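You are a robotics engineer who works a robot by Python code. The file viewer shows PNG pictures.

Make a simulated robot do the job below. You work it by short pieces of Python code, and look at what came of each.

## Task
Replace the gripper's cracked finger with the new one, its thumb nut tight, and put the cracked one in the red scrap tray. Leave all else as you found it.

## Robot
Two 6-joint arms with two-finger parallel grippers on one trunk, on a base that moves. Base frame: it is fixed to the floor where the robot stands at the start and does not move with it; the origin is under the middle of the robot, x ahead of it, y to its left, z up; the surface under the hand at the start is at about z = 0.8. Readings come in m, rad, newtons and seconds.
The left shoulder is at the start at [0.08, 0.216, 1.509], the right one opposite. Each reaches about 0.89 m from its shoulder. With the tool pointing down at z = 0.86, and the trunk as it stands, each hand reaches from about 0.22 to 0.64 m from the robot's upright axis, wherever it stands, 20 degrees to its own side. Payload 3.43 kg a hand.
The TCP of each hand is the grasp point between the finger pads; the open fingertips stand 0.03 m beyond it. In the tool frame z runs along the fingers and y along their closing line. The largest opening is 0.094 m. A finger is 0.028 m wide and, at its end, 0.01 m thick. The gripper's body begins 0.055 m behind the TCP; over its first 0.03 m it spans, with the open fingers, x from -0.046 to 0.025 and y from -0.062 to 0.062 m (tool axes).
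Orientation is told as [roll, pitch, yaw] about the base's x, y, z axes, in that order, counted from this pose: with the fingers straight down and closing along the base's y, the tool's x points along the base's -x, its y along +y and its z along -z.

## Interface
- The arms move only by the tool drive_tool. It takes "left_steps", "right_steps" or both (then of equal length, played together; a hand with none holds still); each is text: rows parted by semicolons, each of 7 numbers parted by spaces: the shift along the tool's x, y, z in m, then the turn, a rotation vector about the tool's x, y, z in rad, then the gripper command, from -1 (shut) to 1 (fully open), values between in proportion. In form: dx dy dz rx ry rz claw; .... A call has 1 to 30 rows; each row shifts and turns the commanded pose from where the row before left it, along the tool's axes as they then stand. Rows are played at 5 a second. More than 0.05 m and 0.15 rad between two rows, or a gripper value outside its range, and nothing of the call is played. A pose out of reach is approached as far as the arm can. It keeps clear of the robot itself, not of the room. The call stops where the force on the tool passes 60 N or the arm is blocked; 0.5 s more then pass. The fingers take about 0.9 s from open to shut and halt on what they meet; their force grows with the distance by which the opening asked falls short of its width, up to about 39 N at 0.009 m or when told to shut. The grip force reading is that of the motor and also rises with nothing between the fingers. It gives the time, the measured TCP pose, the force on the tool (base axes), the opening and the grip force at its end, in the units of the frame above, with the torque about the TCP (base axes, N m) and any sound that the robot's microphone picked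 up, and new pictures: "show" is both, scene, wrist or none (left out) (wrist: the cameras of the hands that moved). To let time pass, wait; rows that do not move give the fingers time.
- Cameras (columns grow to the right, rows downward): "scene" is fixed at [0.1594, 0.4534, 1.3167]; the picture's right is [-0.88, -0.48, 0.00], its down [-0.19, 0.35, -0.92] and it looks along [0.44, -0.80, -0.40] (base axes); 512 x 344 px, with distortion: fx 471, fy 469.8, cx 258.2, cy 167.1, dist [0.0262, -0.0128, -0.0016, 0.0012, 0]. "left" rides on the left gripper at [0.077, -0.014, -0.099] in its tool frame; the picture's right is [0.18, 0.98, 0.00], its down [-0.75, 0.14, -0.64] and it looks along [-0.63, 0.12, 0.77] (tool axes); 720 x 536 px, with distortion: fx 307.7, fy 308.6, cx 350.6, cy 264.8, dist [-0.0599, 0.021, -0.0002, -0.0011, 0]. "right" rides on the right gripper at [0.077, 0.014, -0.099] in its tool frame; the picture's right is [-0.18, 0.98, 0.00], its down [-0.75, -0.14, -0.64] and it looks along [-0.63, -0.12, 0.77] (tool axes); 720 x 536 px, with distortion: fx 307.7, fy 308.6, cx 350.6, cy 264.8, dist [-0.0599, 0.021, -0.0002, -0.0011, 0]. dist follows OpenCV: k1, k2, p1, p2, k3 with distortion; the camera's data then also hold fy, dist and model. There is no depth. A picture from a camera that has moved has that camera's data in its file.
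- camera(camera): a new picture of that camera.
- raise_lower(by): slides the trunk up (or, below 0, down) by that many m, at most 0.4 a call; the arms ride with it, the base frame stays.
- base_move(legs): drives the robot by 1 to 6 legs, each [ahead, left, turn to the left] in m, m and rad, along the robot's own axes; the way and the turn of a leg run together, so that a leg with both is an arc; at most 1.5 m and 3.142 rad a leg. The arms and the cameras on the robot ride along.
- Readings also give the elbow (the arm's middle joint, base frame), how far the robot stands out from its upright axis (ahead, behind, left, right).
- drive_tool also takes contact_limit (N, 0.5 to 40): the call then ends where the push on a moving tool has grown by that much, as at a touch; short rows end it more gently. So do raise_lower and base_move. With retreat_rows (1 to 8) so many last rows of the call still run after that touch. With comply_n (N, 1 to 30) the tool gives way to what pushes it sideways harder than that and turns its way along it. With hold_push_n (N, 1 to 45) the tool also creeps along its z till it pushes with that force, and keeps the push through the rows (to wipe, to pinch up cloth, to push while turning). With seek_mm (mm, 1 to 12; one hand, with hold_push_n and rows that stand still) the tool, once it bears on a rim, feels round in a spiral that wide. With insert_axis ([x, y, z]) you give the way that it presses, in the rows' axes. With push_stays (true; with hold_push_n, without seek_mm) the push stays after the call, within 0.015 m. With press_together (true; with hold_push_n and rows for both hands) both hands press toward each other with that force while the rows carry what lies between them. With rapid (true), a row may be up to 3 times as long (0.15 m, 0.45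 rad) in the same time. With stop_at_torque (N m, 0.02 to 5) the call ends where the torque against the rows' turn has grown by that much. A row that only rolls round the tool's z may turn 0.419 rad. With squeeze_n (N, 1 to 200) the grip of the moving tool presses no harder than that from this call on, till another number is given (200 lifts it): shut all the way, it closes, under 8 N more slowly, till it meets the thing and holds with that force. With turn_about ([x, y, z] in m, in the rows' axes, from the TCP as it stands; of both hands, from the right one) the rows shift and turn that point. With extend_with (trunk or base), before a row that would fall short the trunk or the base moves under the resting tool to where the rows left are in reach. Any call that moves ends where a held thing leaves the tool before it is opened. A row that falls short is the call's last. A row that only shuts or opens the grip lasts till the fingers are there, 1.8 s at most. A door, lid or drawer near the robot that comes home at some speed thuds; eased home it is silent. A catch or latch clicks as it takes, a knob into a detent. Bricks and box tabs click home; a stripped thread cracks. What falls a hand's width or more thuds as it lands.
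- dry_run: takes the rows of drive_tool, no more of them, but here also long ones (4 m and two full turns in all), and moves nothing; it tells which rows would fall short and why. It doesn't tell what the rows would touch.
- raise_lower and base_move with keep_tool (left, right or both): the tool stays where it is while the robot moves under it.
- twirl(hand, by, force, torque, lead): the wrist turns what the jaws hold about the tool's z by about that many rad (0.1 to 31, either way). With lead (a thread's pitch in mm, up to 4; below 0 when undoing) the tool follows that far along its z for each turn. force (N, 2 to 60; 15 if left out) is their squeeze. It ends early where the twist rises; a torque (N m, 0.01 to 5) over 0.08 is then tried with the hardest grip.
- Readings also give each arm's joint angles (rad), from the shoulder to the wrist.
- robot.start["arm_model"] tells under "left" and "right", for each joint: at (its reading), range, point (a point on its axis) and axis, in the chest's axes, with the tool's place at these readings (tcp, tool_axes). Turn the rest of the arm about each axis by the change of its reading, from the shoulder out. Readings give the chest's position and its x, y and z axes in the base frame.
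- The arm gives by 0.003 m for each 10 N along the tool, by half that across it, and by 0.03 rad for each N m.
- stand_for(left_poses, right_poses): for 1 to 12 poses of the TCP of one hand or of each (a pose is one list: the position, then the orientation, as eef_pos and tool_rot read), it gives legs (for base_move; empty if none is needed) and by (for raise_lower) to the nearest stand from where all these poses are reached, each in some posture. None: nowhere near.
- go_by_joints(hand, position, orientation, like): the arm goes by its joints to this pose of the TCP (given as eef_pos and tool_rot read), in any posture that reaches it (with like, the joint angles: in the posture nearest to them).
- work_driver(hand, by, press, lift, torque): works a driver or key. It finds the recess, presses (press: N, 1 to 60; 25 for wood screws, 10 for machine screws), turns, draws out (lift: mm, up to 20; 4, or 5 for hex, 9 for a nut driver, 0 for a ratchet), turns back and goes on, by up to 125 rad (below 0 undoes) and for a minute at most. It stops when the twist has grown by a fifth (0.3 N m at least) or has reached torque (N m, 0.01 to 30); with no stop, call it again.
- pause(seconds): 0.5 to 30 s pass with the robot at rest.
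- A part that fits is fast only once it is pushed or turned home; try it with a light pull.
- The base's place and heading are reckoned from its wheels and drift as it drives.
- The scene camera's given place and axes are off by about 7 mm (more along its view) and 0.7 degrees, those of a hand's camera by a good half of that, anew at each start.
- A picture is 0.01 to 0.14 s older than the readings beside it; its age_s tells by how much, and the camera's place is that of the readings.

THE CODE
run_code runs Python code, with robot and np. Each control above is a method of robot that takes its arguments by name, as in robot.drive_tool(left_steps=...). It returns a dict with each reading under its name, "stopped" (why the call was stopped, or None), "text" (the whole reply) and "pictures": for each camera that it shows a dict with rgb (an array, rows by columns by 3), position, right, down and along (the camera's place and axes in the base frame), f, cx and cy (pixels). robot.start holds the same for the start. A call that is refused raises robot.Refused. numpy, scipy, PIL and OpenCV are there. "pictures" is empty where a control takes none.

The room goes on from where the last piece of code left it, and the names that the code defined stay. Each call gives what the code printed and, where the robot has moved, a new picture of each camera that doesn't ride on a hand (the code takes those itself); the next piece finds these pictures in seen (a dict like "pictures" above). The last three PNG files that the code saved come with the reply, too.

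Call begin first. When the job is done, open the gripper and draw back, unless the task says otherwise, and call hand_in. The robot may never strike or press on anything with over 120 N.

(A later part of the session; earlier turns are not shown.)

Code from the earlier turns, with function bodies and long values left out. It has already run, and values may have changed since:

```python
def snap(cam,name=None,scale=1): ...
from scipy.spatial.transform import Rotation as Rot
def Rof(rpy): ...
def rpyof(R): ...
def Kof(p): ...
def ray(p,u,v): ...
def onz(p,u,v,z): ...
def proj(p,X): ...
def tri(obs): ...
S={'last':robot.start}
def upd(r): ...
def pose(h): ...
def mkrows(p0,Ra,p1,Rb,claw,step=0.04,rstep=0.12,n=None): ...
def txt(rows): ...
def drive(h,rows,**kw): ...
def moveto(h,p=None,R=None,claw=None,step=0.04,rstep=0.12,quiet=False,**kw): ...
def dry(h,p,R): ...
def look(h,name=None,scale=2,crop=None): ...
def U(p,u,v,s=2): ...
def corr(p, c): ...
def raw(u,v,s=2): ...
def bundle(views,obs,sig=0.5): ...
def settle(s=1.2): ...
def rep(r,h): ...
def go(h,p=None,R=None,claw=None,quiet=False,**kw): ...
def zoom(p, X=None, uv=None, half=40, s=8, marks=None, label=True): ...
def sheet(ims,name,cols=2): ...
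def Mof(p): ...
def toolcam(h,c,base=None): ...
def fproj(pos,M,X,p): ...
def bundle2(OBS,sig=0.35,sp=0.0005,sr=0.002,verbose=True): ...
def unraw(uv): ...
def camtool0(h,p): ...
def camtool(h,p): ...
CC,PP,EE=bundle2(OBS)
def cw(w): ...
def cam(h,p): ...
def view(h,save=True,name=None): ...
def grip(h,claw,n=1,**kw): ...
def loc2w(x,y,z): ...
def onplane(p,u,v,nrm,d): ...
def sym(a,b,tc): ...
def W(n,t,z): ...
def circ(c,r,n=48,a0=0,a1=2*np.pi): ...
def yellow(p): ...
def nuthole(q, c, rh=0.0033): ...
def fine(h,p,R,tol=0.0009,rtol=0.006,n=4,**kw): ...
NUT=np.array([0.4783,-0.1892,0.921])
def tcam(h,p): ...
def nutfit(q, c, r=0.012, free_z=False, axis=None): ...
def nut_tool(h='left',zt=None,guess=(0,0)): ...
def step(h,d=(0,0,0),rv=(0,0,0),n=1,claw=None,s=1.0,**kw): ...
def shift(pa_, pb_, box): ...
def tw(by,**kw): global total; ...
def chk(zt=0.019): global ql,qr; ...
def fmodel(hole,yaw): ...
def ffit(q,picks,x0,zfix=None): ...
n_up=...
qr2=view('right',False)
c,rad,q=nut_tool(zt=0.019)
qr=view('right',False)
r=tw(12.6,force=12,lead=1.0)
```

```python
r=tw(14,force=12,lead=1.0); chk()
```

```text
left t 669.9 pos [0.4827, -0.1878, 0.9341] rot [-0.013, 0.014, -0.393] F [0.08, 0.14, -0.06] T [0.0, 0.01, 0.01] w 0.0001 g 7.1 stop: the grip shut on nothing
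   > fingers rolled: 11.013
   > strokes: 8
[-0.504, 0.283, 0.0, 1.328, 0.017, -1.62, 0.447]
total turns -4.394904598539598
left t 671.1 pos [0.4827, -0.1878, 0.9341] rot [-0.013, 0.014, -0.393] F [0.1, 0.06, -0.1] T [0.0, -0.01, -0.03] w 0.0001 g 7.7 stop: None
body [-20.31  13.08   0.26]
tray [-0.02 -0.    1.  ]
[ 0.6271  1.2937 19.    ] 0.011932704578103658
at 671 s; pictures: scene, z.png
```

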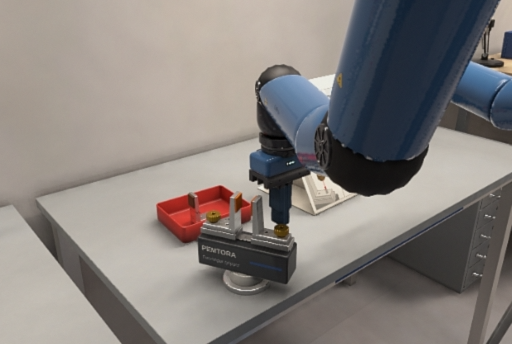

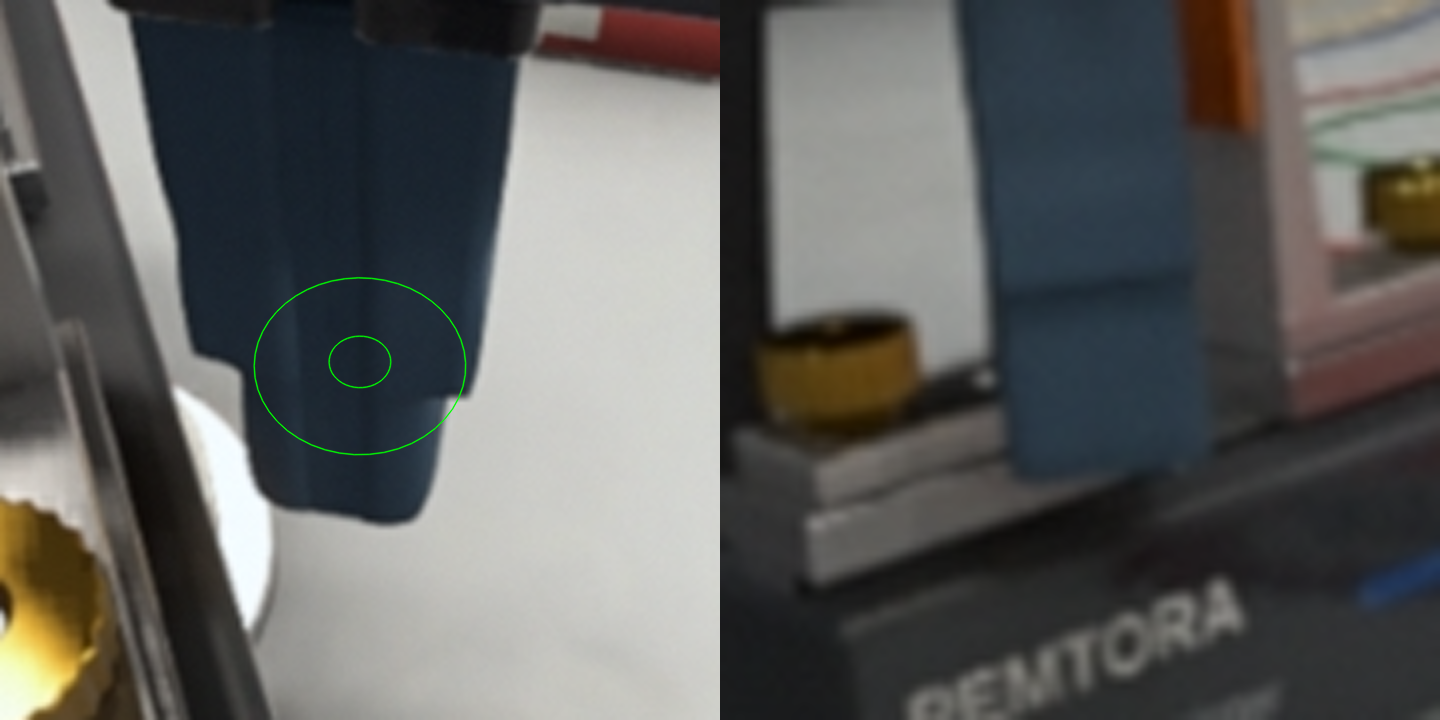

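```python
q0=view('left',name='a.png')
r=step('left',(0,0,-0.09),n=12,contact_limit=3); rep(r,'left')
grip('left',1.0)
q1=view('left',name='b.png'); qr=view('right',name='c.png')
```

```text
left t 676.1 pos [0.4845, -0.1879, 1.025] rot [-0.013, 0.014, -0.393] F [0.05, -0.01, 0.15] T [0.03, -0.01, 0.02] w 0.0309 g 0.2 stop: None
left t 678.3 pos [0.4846, -0.1876, 1.025] rot [-0.013, 0.014, -0.393] F [0.04, 0.24, -0.11] T [0.01, -0.04, 0.0] w 0.0939 g 0.1 stop: None
at 678 s; pictures: scene, a.png, b.png, c.png
```

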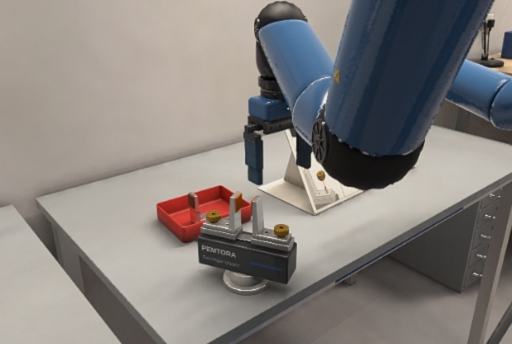

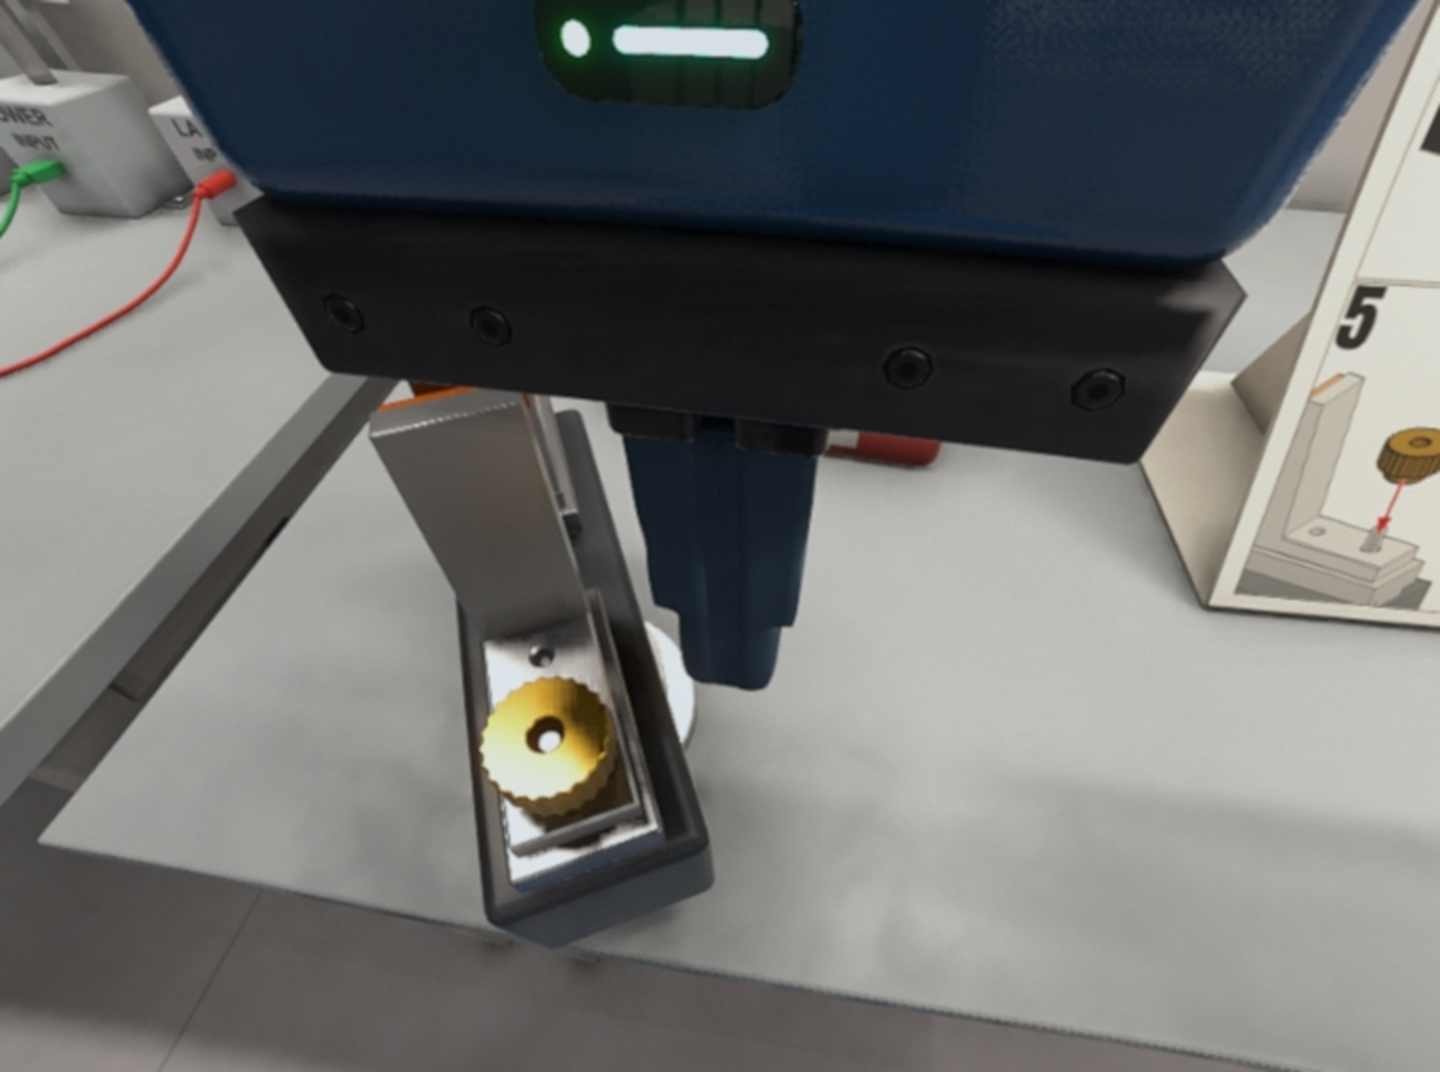

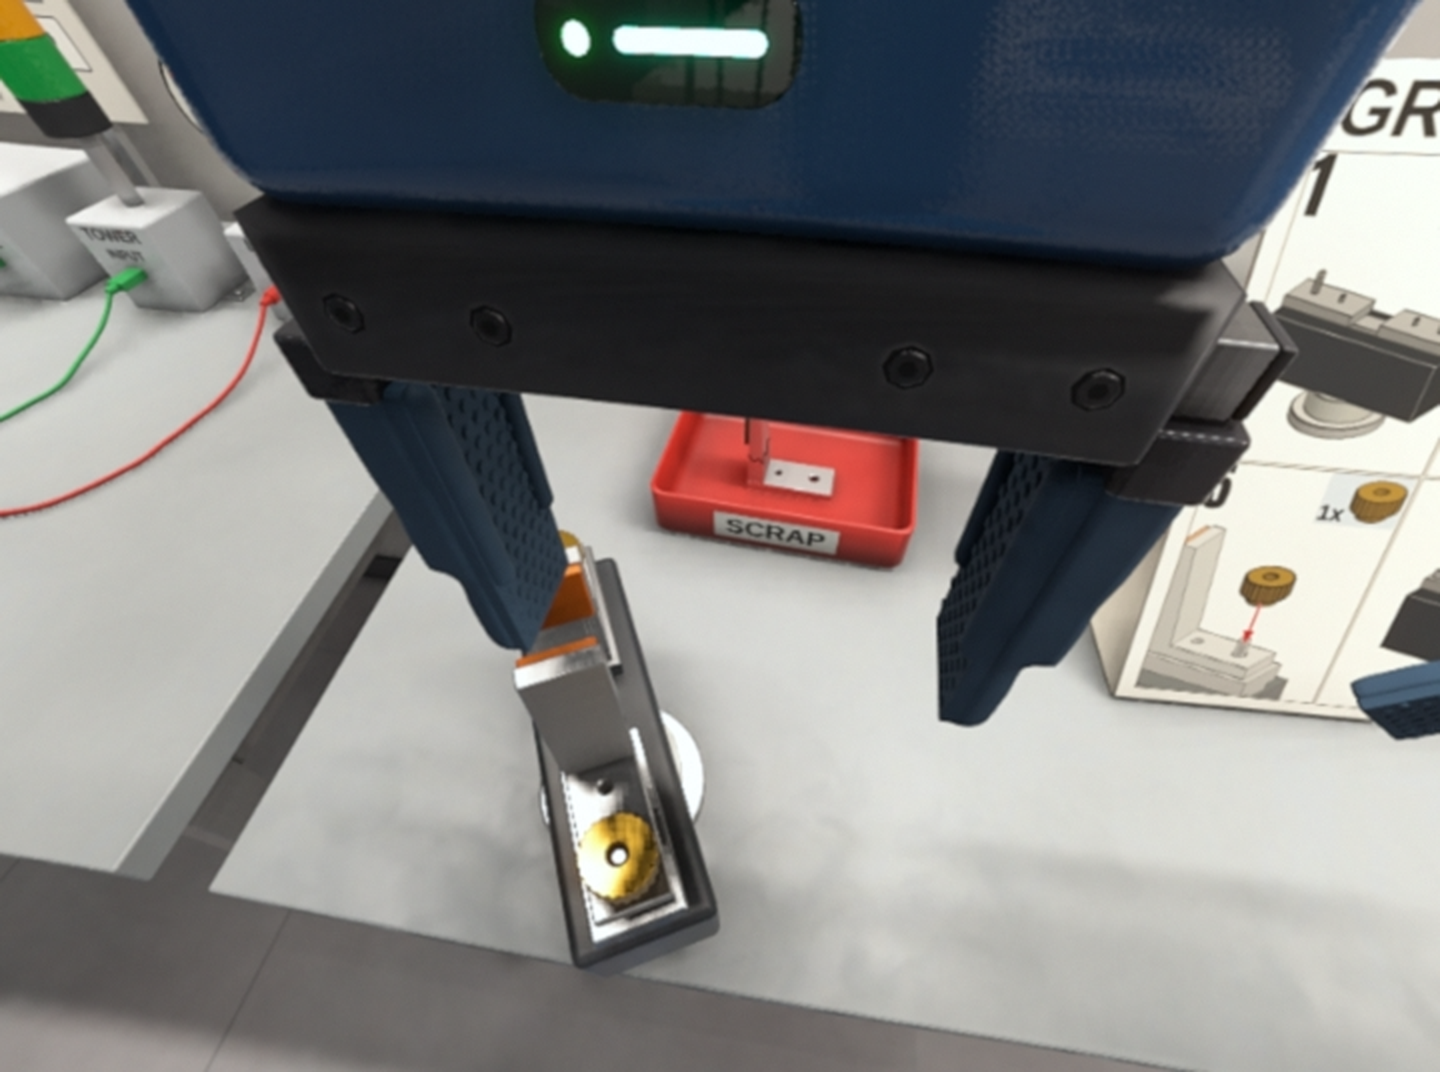

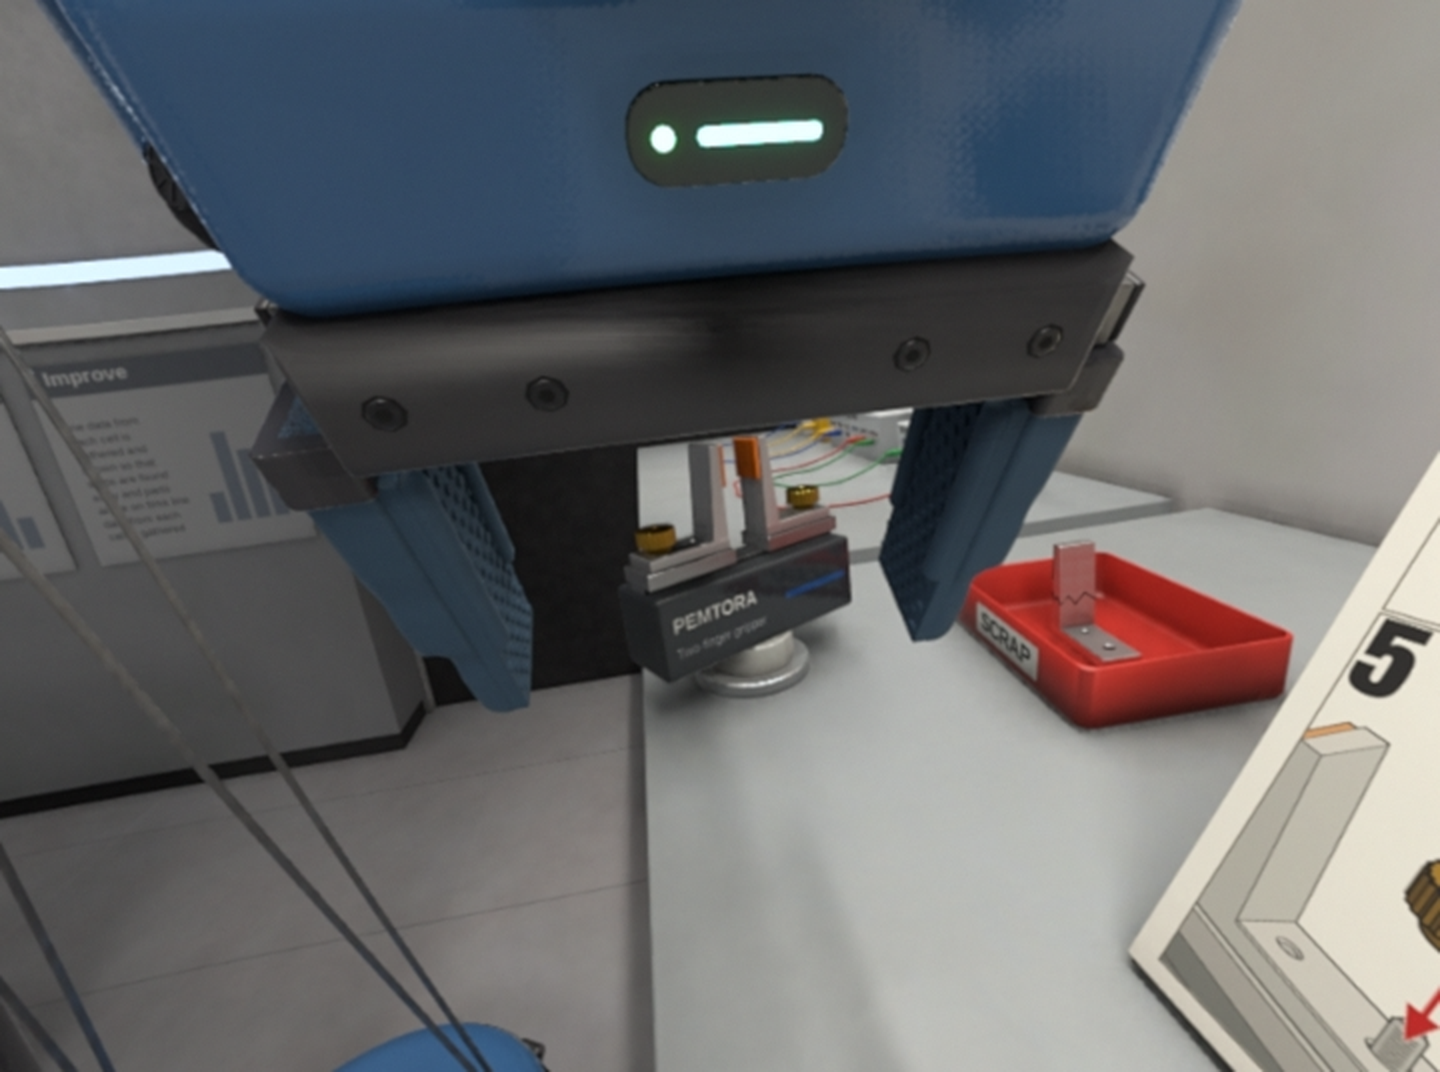

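```python
go('left',[0.50,-0.15,1.05],Rof([0,0,0.15]),quiet=True); q2=view('left',name='a.png')
go('left',[0.53,-0.15,1.05],Rof([0,0,-1.4]),quiet=True); q3=view('left',name='b.png')
```

```text
at 685 s; pictures: scene, a.png, b.png
```

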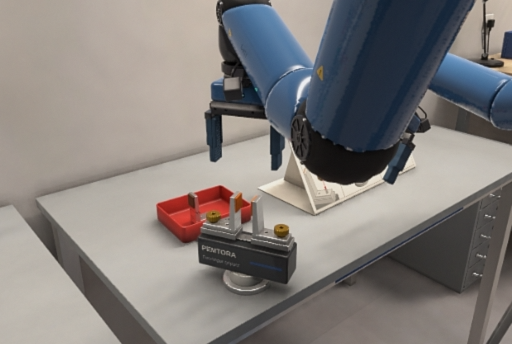

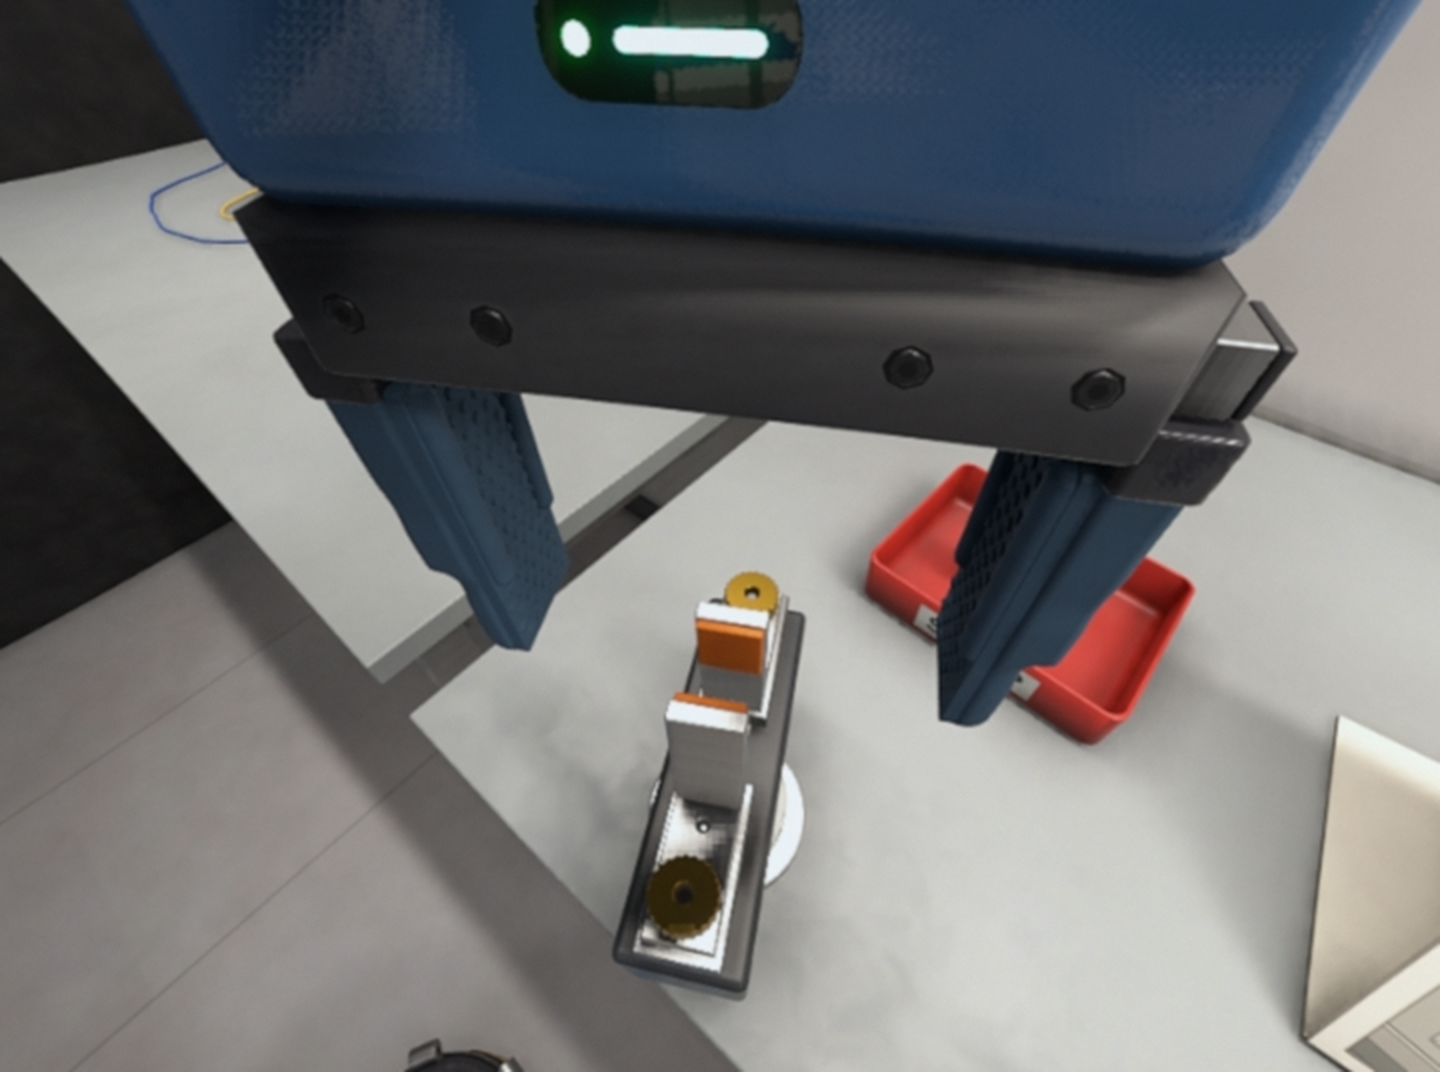

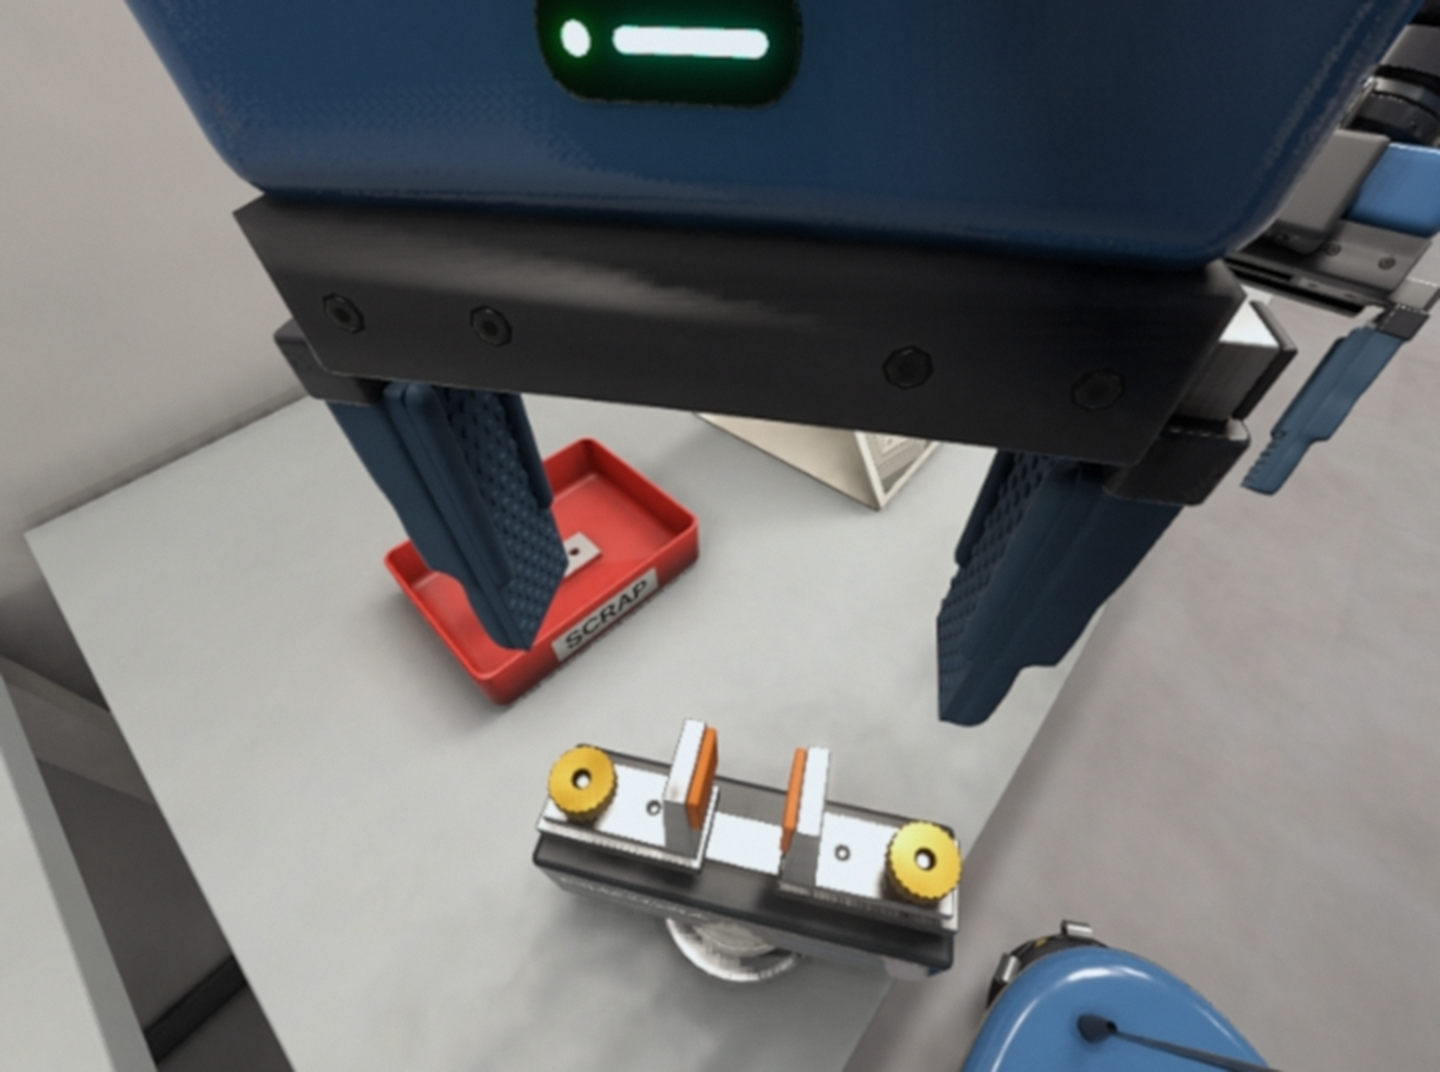

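```python
nR2,e=tri([U(q1,619,854),U(q2,684,893),U(q3,925,859),U(qr,656,529)]); print('nR',nR2,e)
nL2,e=tri([U(q2,752,592),U(q3,582,778),U(qr,803,488)]); print('nL',nL2,e)
dW=(nL2-nR2)*[1,1,0]; print(np.linalg.norm(dW)); dW/=np.linalg.norm(dW); yawW=np.arctan2(dW[1],dW[0]); eW=np.array([-dW[1],dW[0],0]); print('yaw',yawW,'centre',(nR2+nL2)/2,'orig',(PP['nR']+PP['nL'])/2)
def rel(X): return np.round([(X-nR2)@dW,(X-nR2)@eW,X[2]],4)
for nm,o in dict(cNL=[U(q1,573,967),U(q2,611,962),U(q3,953,969)],cNR=[U(q1,720,915),U(q2,749,996),U(qr,651,599)],cFR=[U(q1,615,559),U(q2,807,613),U(qr,849,535),U(q3,579,741)],bNR=[U(q1,719,934),U(qr,669,683)],cc=[U(q1,1115,697),U(q2,1303,1040),U(q3,880,511)]).items():
    X,e=tri(o); print(nm,X,rel(X),e)
```

```text
nR [ 0.4587 -0.1464  0.9214] [0.6, 0.3, 0.4, 0.2]
nL [ 0.581  -0.1297  0.922 ] [0.2, 0.4, 0.4]
0.12345246411724006
yaw 0.13577689375543675 centre [ 0.5199 -0.138   0.9217] orig [ 0.4995 -0.1325  0.9207]
cNL [ 0.4355 -0.1244  0.8831] [-0.0201  0.0249  0.8831] [0.7, 1.0, 0.5]
cNR [ 0.4403 -0.1745  0.8888] [-0.0221 -0.0253  0.8888] [0.4, 0.9, 1.0]
cFR [ 0.6027 -0.1525  0.8851] [ 0.1418 -0.0255  0.8851] [1.5, 0.5, 0.8, 0.6]
bNR [ 0.4419 -0.1733  0.8324] [-0.0203 -0.0244  0.8324] [0.5, 0.5]
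cc [ 0.5103 -0.4157  0.8022] [ 0.0147 -0.2738  0.8022] [1.0, 1.1, 0.4]
at 685 s; pictures: none, as the robot has not moved
```

```python
go('left',W(0.54,0.22,1.06),Rof([0,0,-1.6]),quiet=True)
go('left',W(0.53,0.26,1.0),Rof([0,-0.45,-1.93]))
Rg=Rof([0,-0.5,yawW]); gp=nR2*[1,1,0]-0.008*dW+[0,0,0.886]
pre=gp-0.085*Rg[:,2]; print(gp,pre)
dry('right',pre+[0,0,0.04],Rg)
go('right',[0.39,-0.27,1.02],Rof([0,-0.55,0.7]),quiet=True)
go('right',pre+[0,0,0.04],Rg,claw=cw(0.075))
go('right',pre,Rg,contact_limit=5)
print(S['last']['right_elbow'],S['last']['right_joint angles'])
q=view('right',False); ql=view('left',name='b.png')
def bodymarks(n,d):
    e=np.array([-d[1],d[0],0]); P=lambda s,w,z: np.array([n[0],n[1],z])+s*d+w*e
    return [[P(-.02,.025,.885),P(-.02,-.025,.885),P(.143,-.025,.885),P(.143,.025,.885),P(-.02,.025,.885),P(-.02,.025,.833),P(-.02,-.025,.833),P(-.02,-.025,.885)],circ(P(0,0,.921),.012)]
sheet([zoom(q,uv=(720,680),half=160,s=4,marks=bodymarks(nR2,dW),label=False)],'z.png',1)
```

```text
SHORT? [-0.0182 -0.0545 -0.0045]
left t 686.3 pos [0.5646, -0.0392, 1.0554] rot [0.002, -0.004, -1.536] F [0.3, -0.3, 0.0] T [0.02, 0.02, 0.0] w 0.0939 g 0.1 stop: None
   > left hand out of reach, approached as far as the arm can: row 4 (row 4: joint 5 at its end (1 is at the shoulder); short by 0.023 m and 0.035 rad)
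left t 690.2 pos [0.5886, 0.0553, 0.9995] rot [0.004, -0.451, -1.929] F [-0.09, -0.03, 0.02] T [-0.05, -0.02, 0.0] w 0.0939 g 0.0 stop: None
[ 0.4508 -0.1475  0.886 ] [ 0.4104 -0.153   0.9606]
every row is in reach
right t 695.8 pos [0.4105, -0.153, 1.0014] rot [-0.001, -0.501, 0.133] F [-0.17, -0.08, 0.03] T [0.02, 0.0, 0.02] w 0.0749 g 0.0 stop: None
right t 699.0 pos [0.4124, -0.1516, 0.9622] rot [-0.001, -0.501, 0.133] F [0.13, -0.05, -0.08] T [0.01, 0.01, 0.0] w 0.0749 g 0.1 stop: None
[0.01, -0.2641, 1.1364] [-0.651, -0.192, 0.0, 1.89, -0.094, -1.204, 0.197]
at 699 s; pictures: scene, b.png, z.png
```

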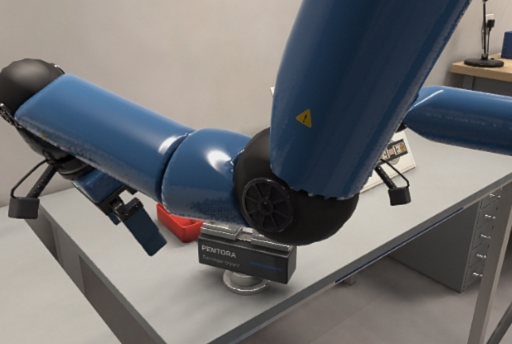

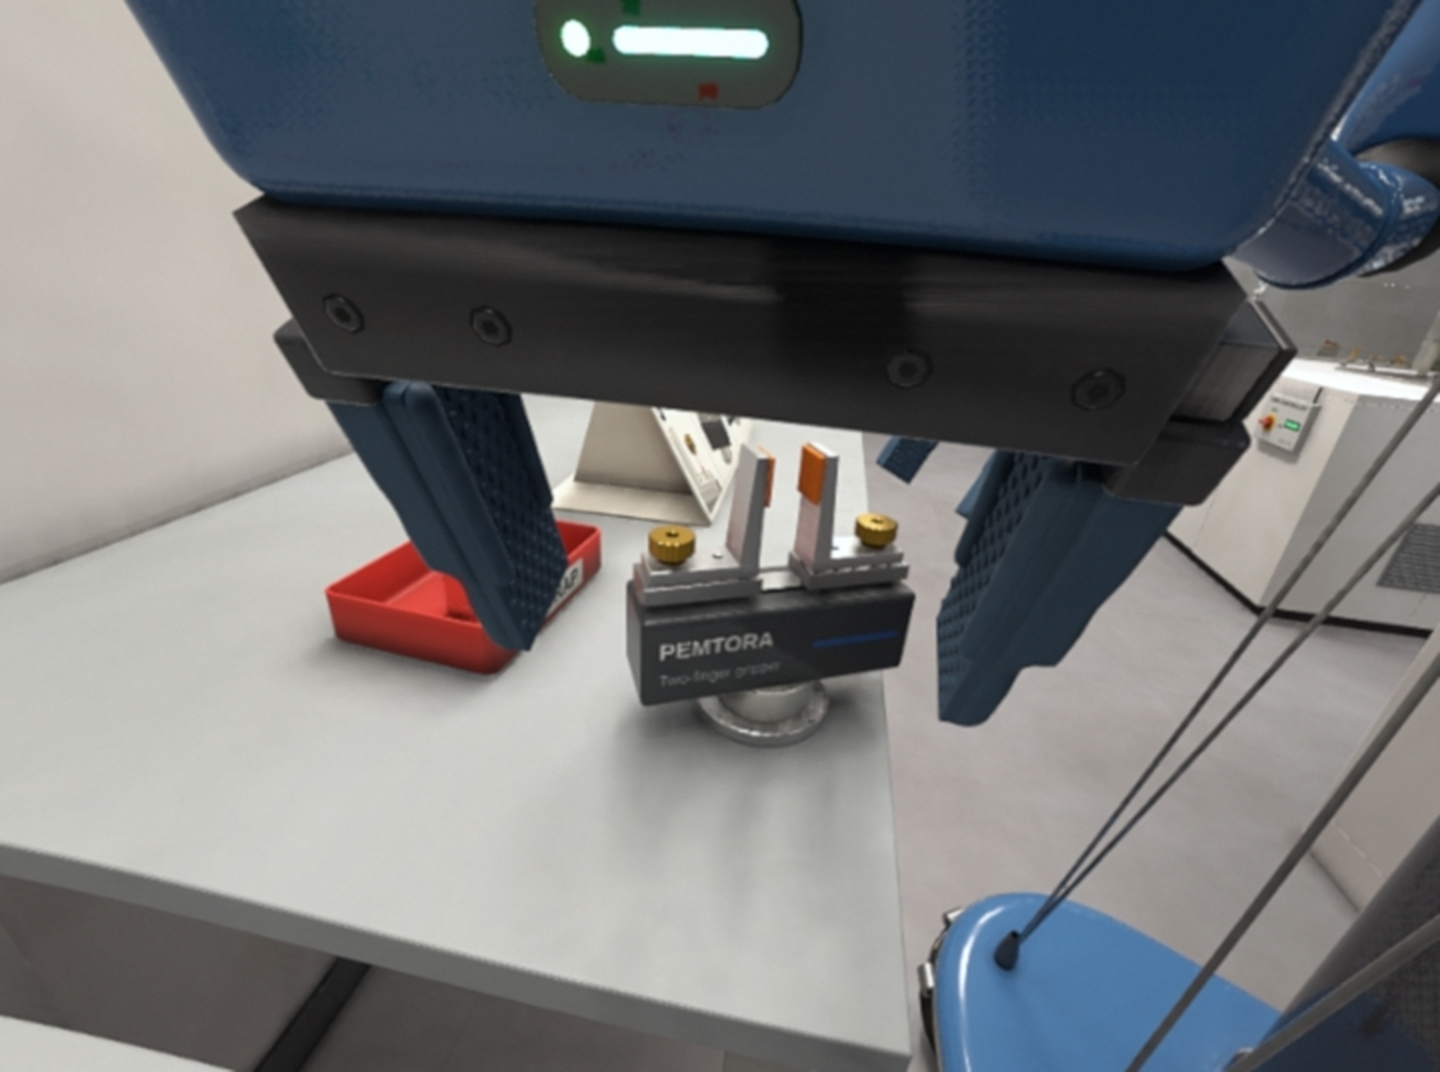

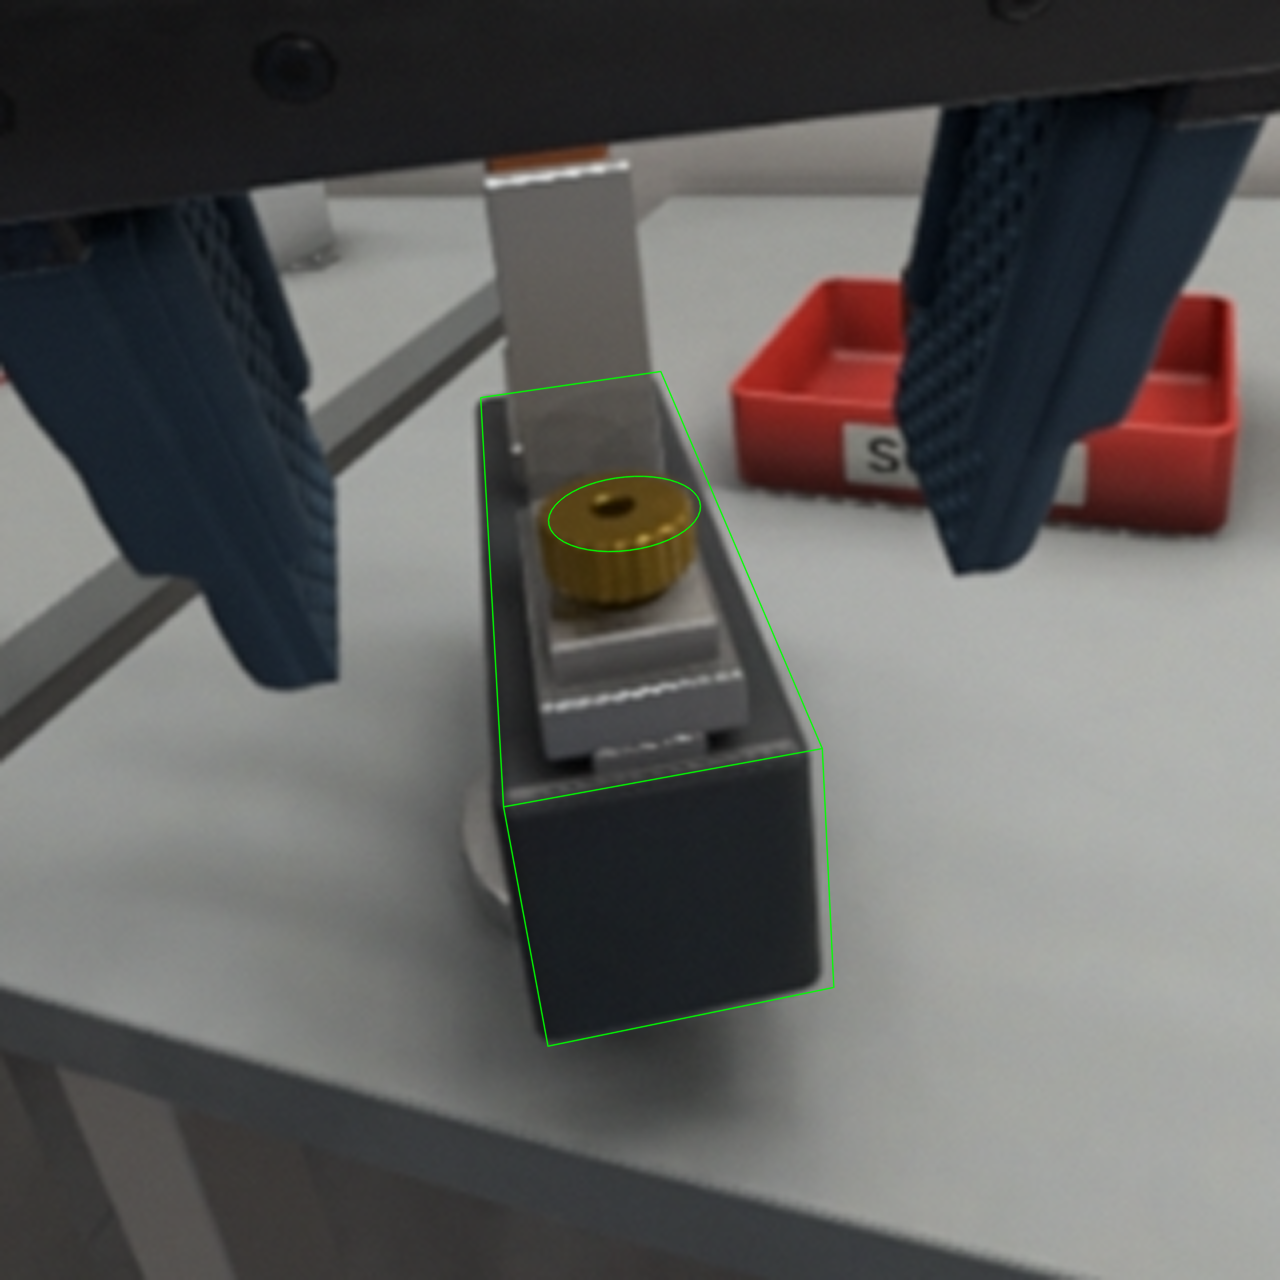

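```python
r=step('right',(0,0.0004,0.086),n=10,contact_limit=4); rep(r,'right')
if abs(np.linalg.norm(r['right_mean force']))<1.5:
    grip('right',cw(0.056))
    grip('right',-1,squeeze_n=12)
    grip('right',-1,squeeze_n=200)
q=view('right',name='a.png'); ql=view('left',name='b.png')
```

```text
right t 703.9 pos [0.4516, -0.1483, 0.8859] rot [0.001, -0.501, 0.132] F [0.17, 0.08, -0.24] T [0.0, 0.02, 0.02] w 0.0749 g 0.1 stop: None
right t 705.5 pos [0.4517, -0.1482, 0.8855] rot [0.001, -0.501, 0.132] F [-0.49, 0.42, 0.08] T [0.0, -0.01, -0.01] w 0.0566 g 2.3 stop: None
right t 706.9 pos [0.4517, -0.1482, 0.8855] rot [0.001, -0.501, 0.132] F [-0.51, 0.06, 1.01] T [0.01, 0.03, 0.01] w 0.0567 g 11.1 stop: None
right t 708.3 pos [0.4517, -0.1482, 0.8855] rot [0.001, -0.501, 0.132] F [-0.33, -0.06, 1.01] T [0.03, 0.0, -0.02] w 0.056 g 37.8 stop: None
at 708 s; pictures: scene, a.png, b.png
```

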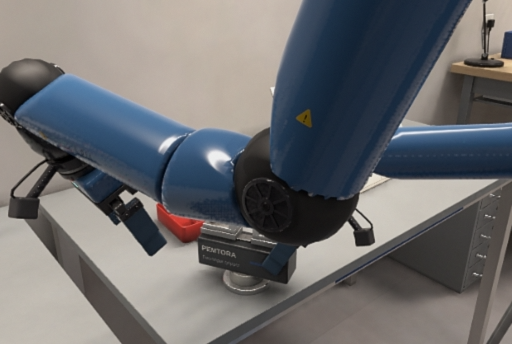

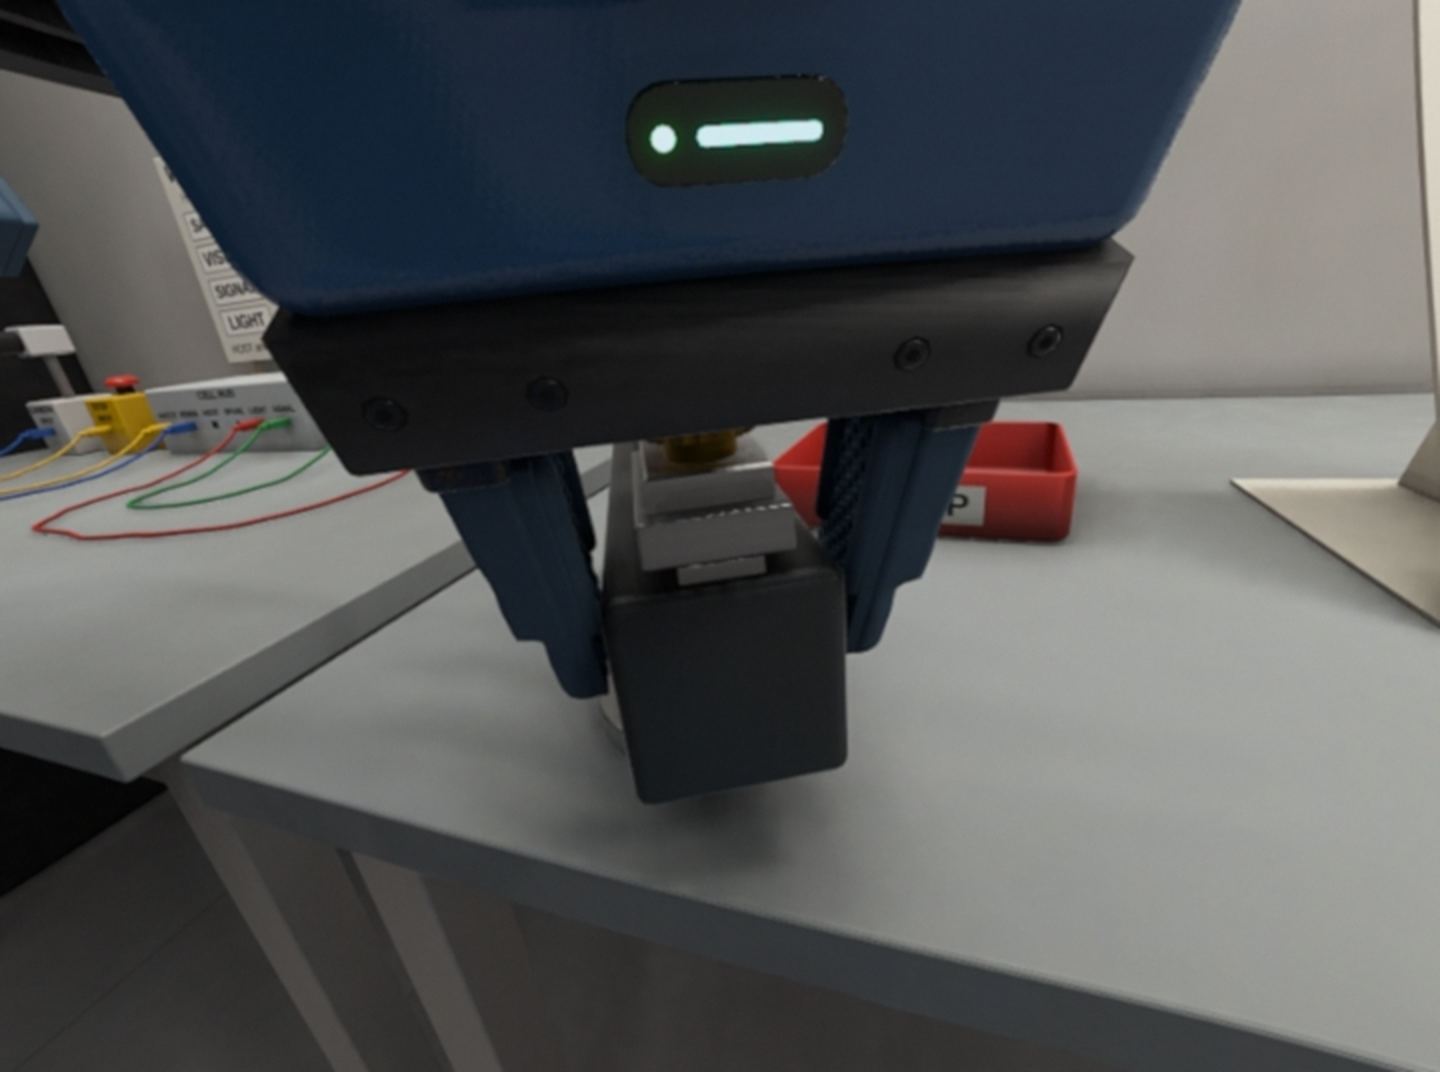

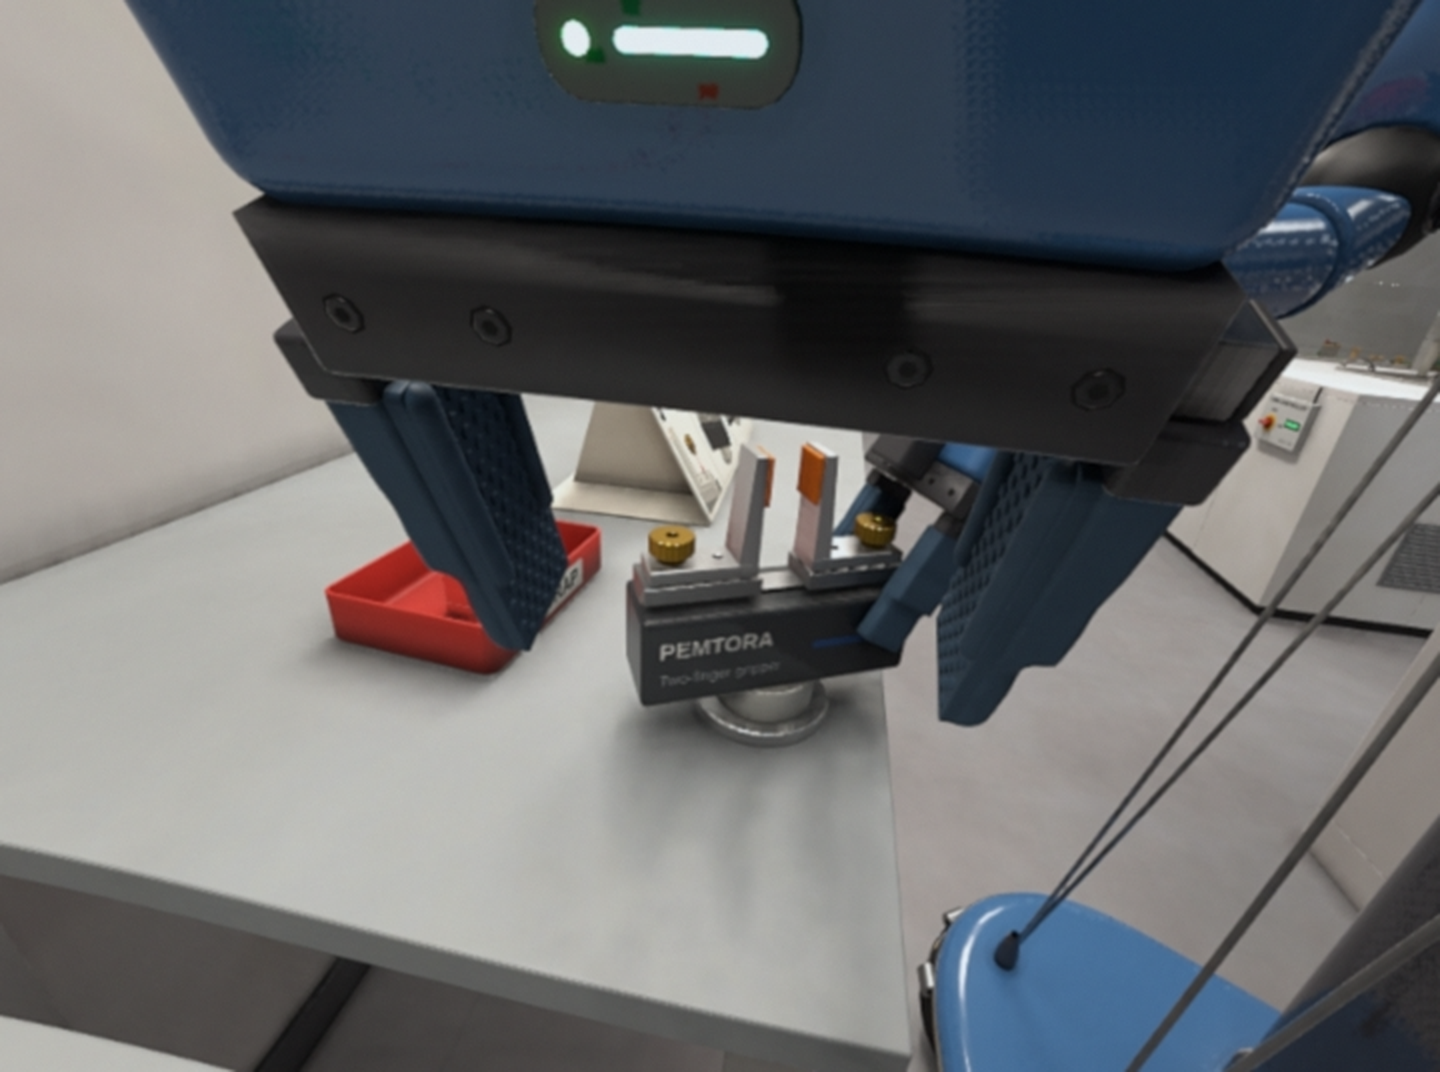

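```python
c0=((nR2+nL2)/2)*[1,1,0]; c1=np.array([0.5015,-0.1295,0]); dpsi=1.212-yawW
pg,Rg0=pose('right')
def P_(u):
    Rz=Rot.from_euler('z',u*dpsi).as_matrix(); return c0+u*(c1-c0)+Rz@(pg-c0),Rz@Rg0
def pathrows(us):
    rows=[]
    for a,b in zip(us[:-1],us[1:]):
        pa_,Ra=P_(a); pb_,Rb=P_(b); rows.append(list(Ra.T@(pb_-pa_))+list(Rot.from_matrix(Ra.T@Rb).as_rotvec())+[-1])
    return rows
print(robot.dry_run(right_steps=txt(pathrows(np.linspace(0,1,21))))['text'])
udone=0
for u in (0.1,0.3,0.5):
    r=drive('right',pathrows(np.linspace(udone,u,int(round((u-udone)*50))+1)),contact_limit=10); rep(r,'right'); r2=settle(0.6); rep(r2,'right'); print('   aim',P_(u)[0])
    udone=u
    if r['stopped']: break
ql=view('left',name='b.png')
```

```text
every row is in reach
right t 709.8 pos [0.4517, -0.1549, 0.8854] rot [0.0, -0.506, 0.237] F [1.4, -2.2, 0.0] T [0.1, -0.11, -0.2] w 0.056 g 37.9 stop: None
right t 710.4 pos [0.4517, -0.1549, 0.8854] rot [0.0, -0.506, 0.237] F [1.16, -1.98, -0.16] T [0.06, -0.15, -0.27] w 0.056 g 37.8 stop: None
   aim [ 0.4513 -0.1546  0.8855]
right t 712.8 pos [0.4536, -0.1642, 0.8865] rot [-0.001, -0.504, 0.452] F [0.0, -0.8, 0.0] T [-0.07, -0.05, -0.24] w 0.056 g 37.5 stop: None
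right t 713.4 pos [0.4536, -0.1642, 0.8865] rot [-0.001, -0.504, 0.452] F [1.37, -0.7, 0.08] T [0.03, -0.14, -0.19] w 0.056 g 38.1 stop: None
   aim [ 0.4529 -0.1667  0.8855]
right t 715.7 pos [0.4583, -0.1765, 0.8865] rot [0.0, -0.506, 0.662] F [1.4, 0.3, 1.5] T [0.01, -0.02, -0.18] w 0.056 g 38.3 stop: None
right t 716.3 pos [0.4583, -0.1766, 0.8865] rot [-0.002, -0.506, 0.665] F [2.1, -0.12, 1.18] T [0.03, -0.01, -0.11] w 0.056 g 37.5 stop: None
   aim [ 0.4574 -0.1774  0.8855]
at 716 s; pictures: scene, b.png
```

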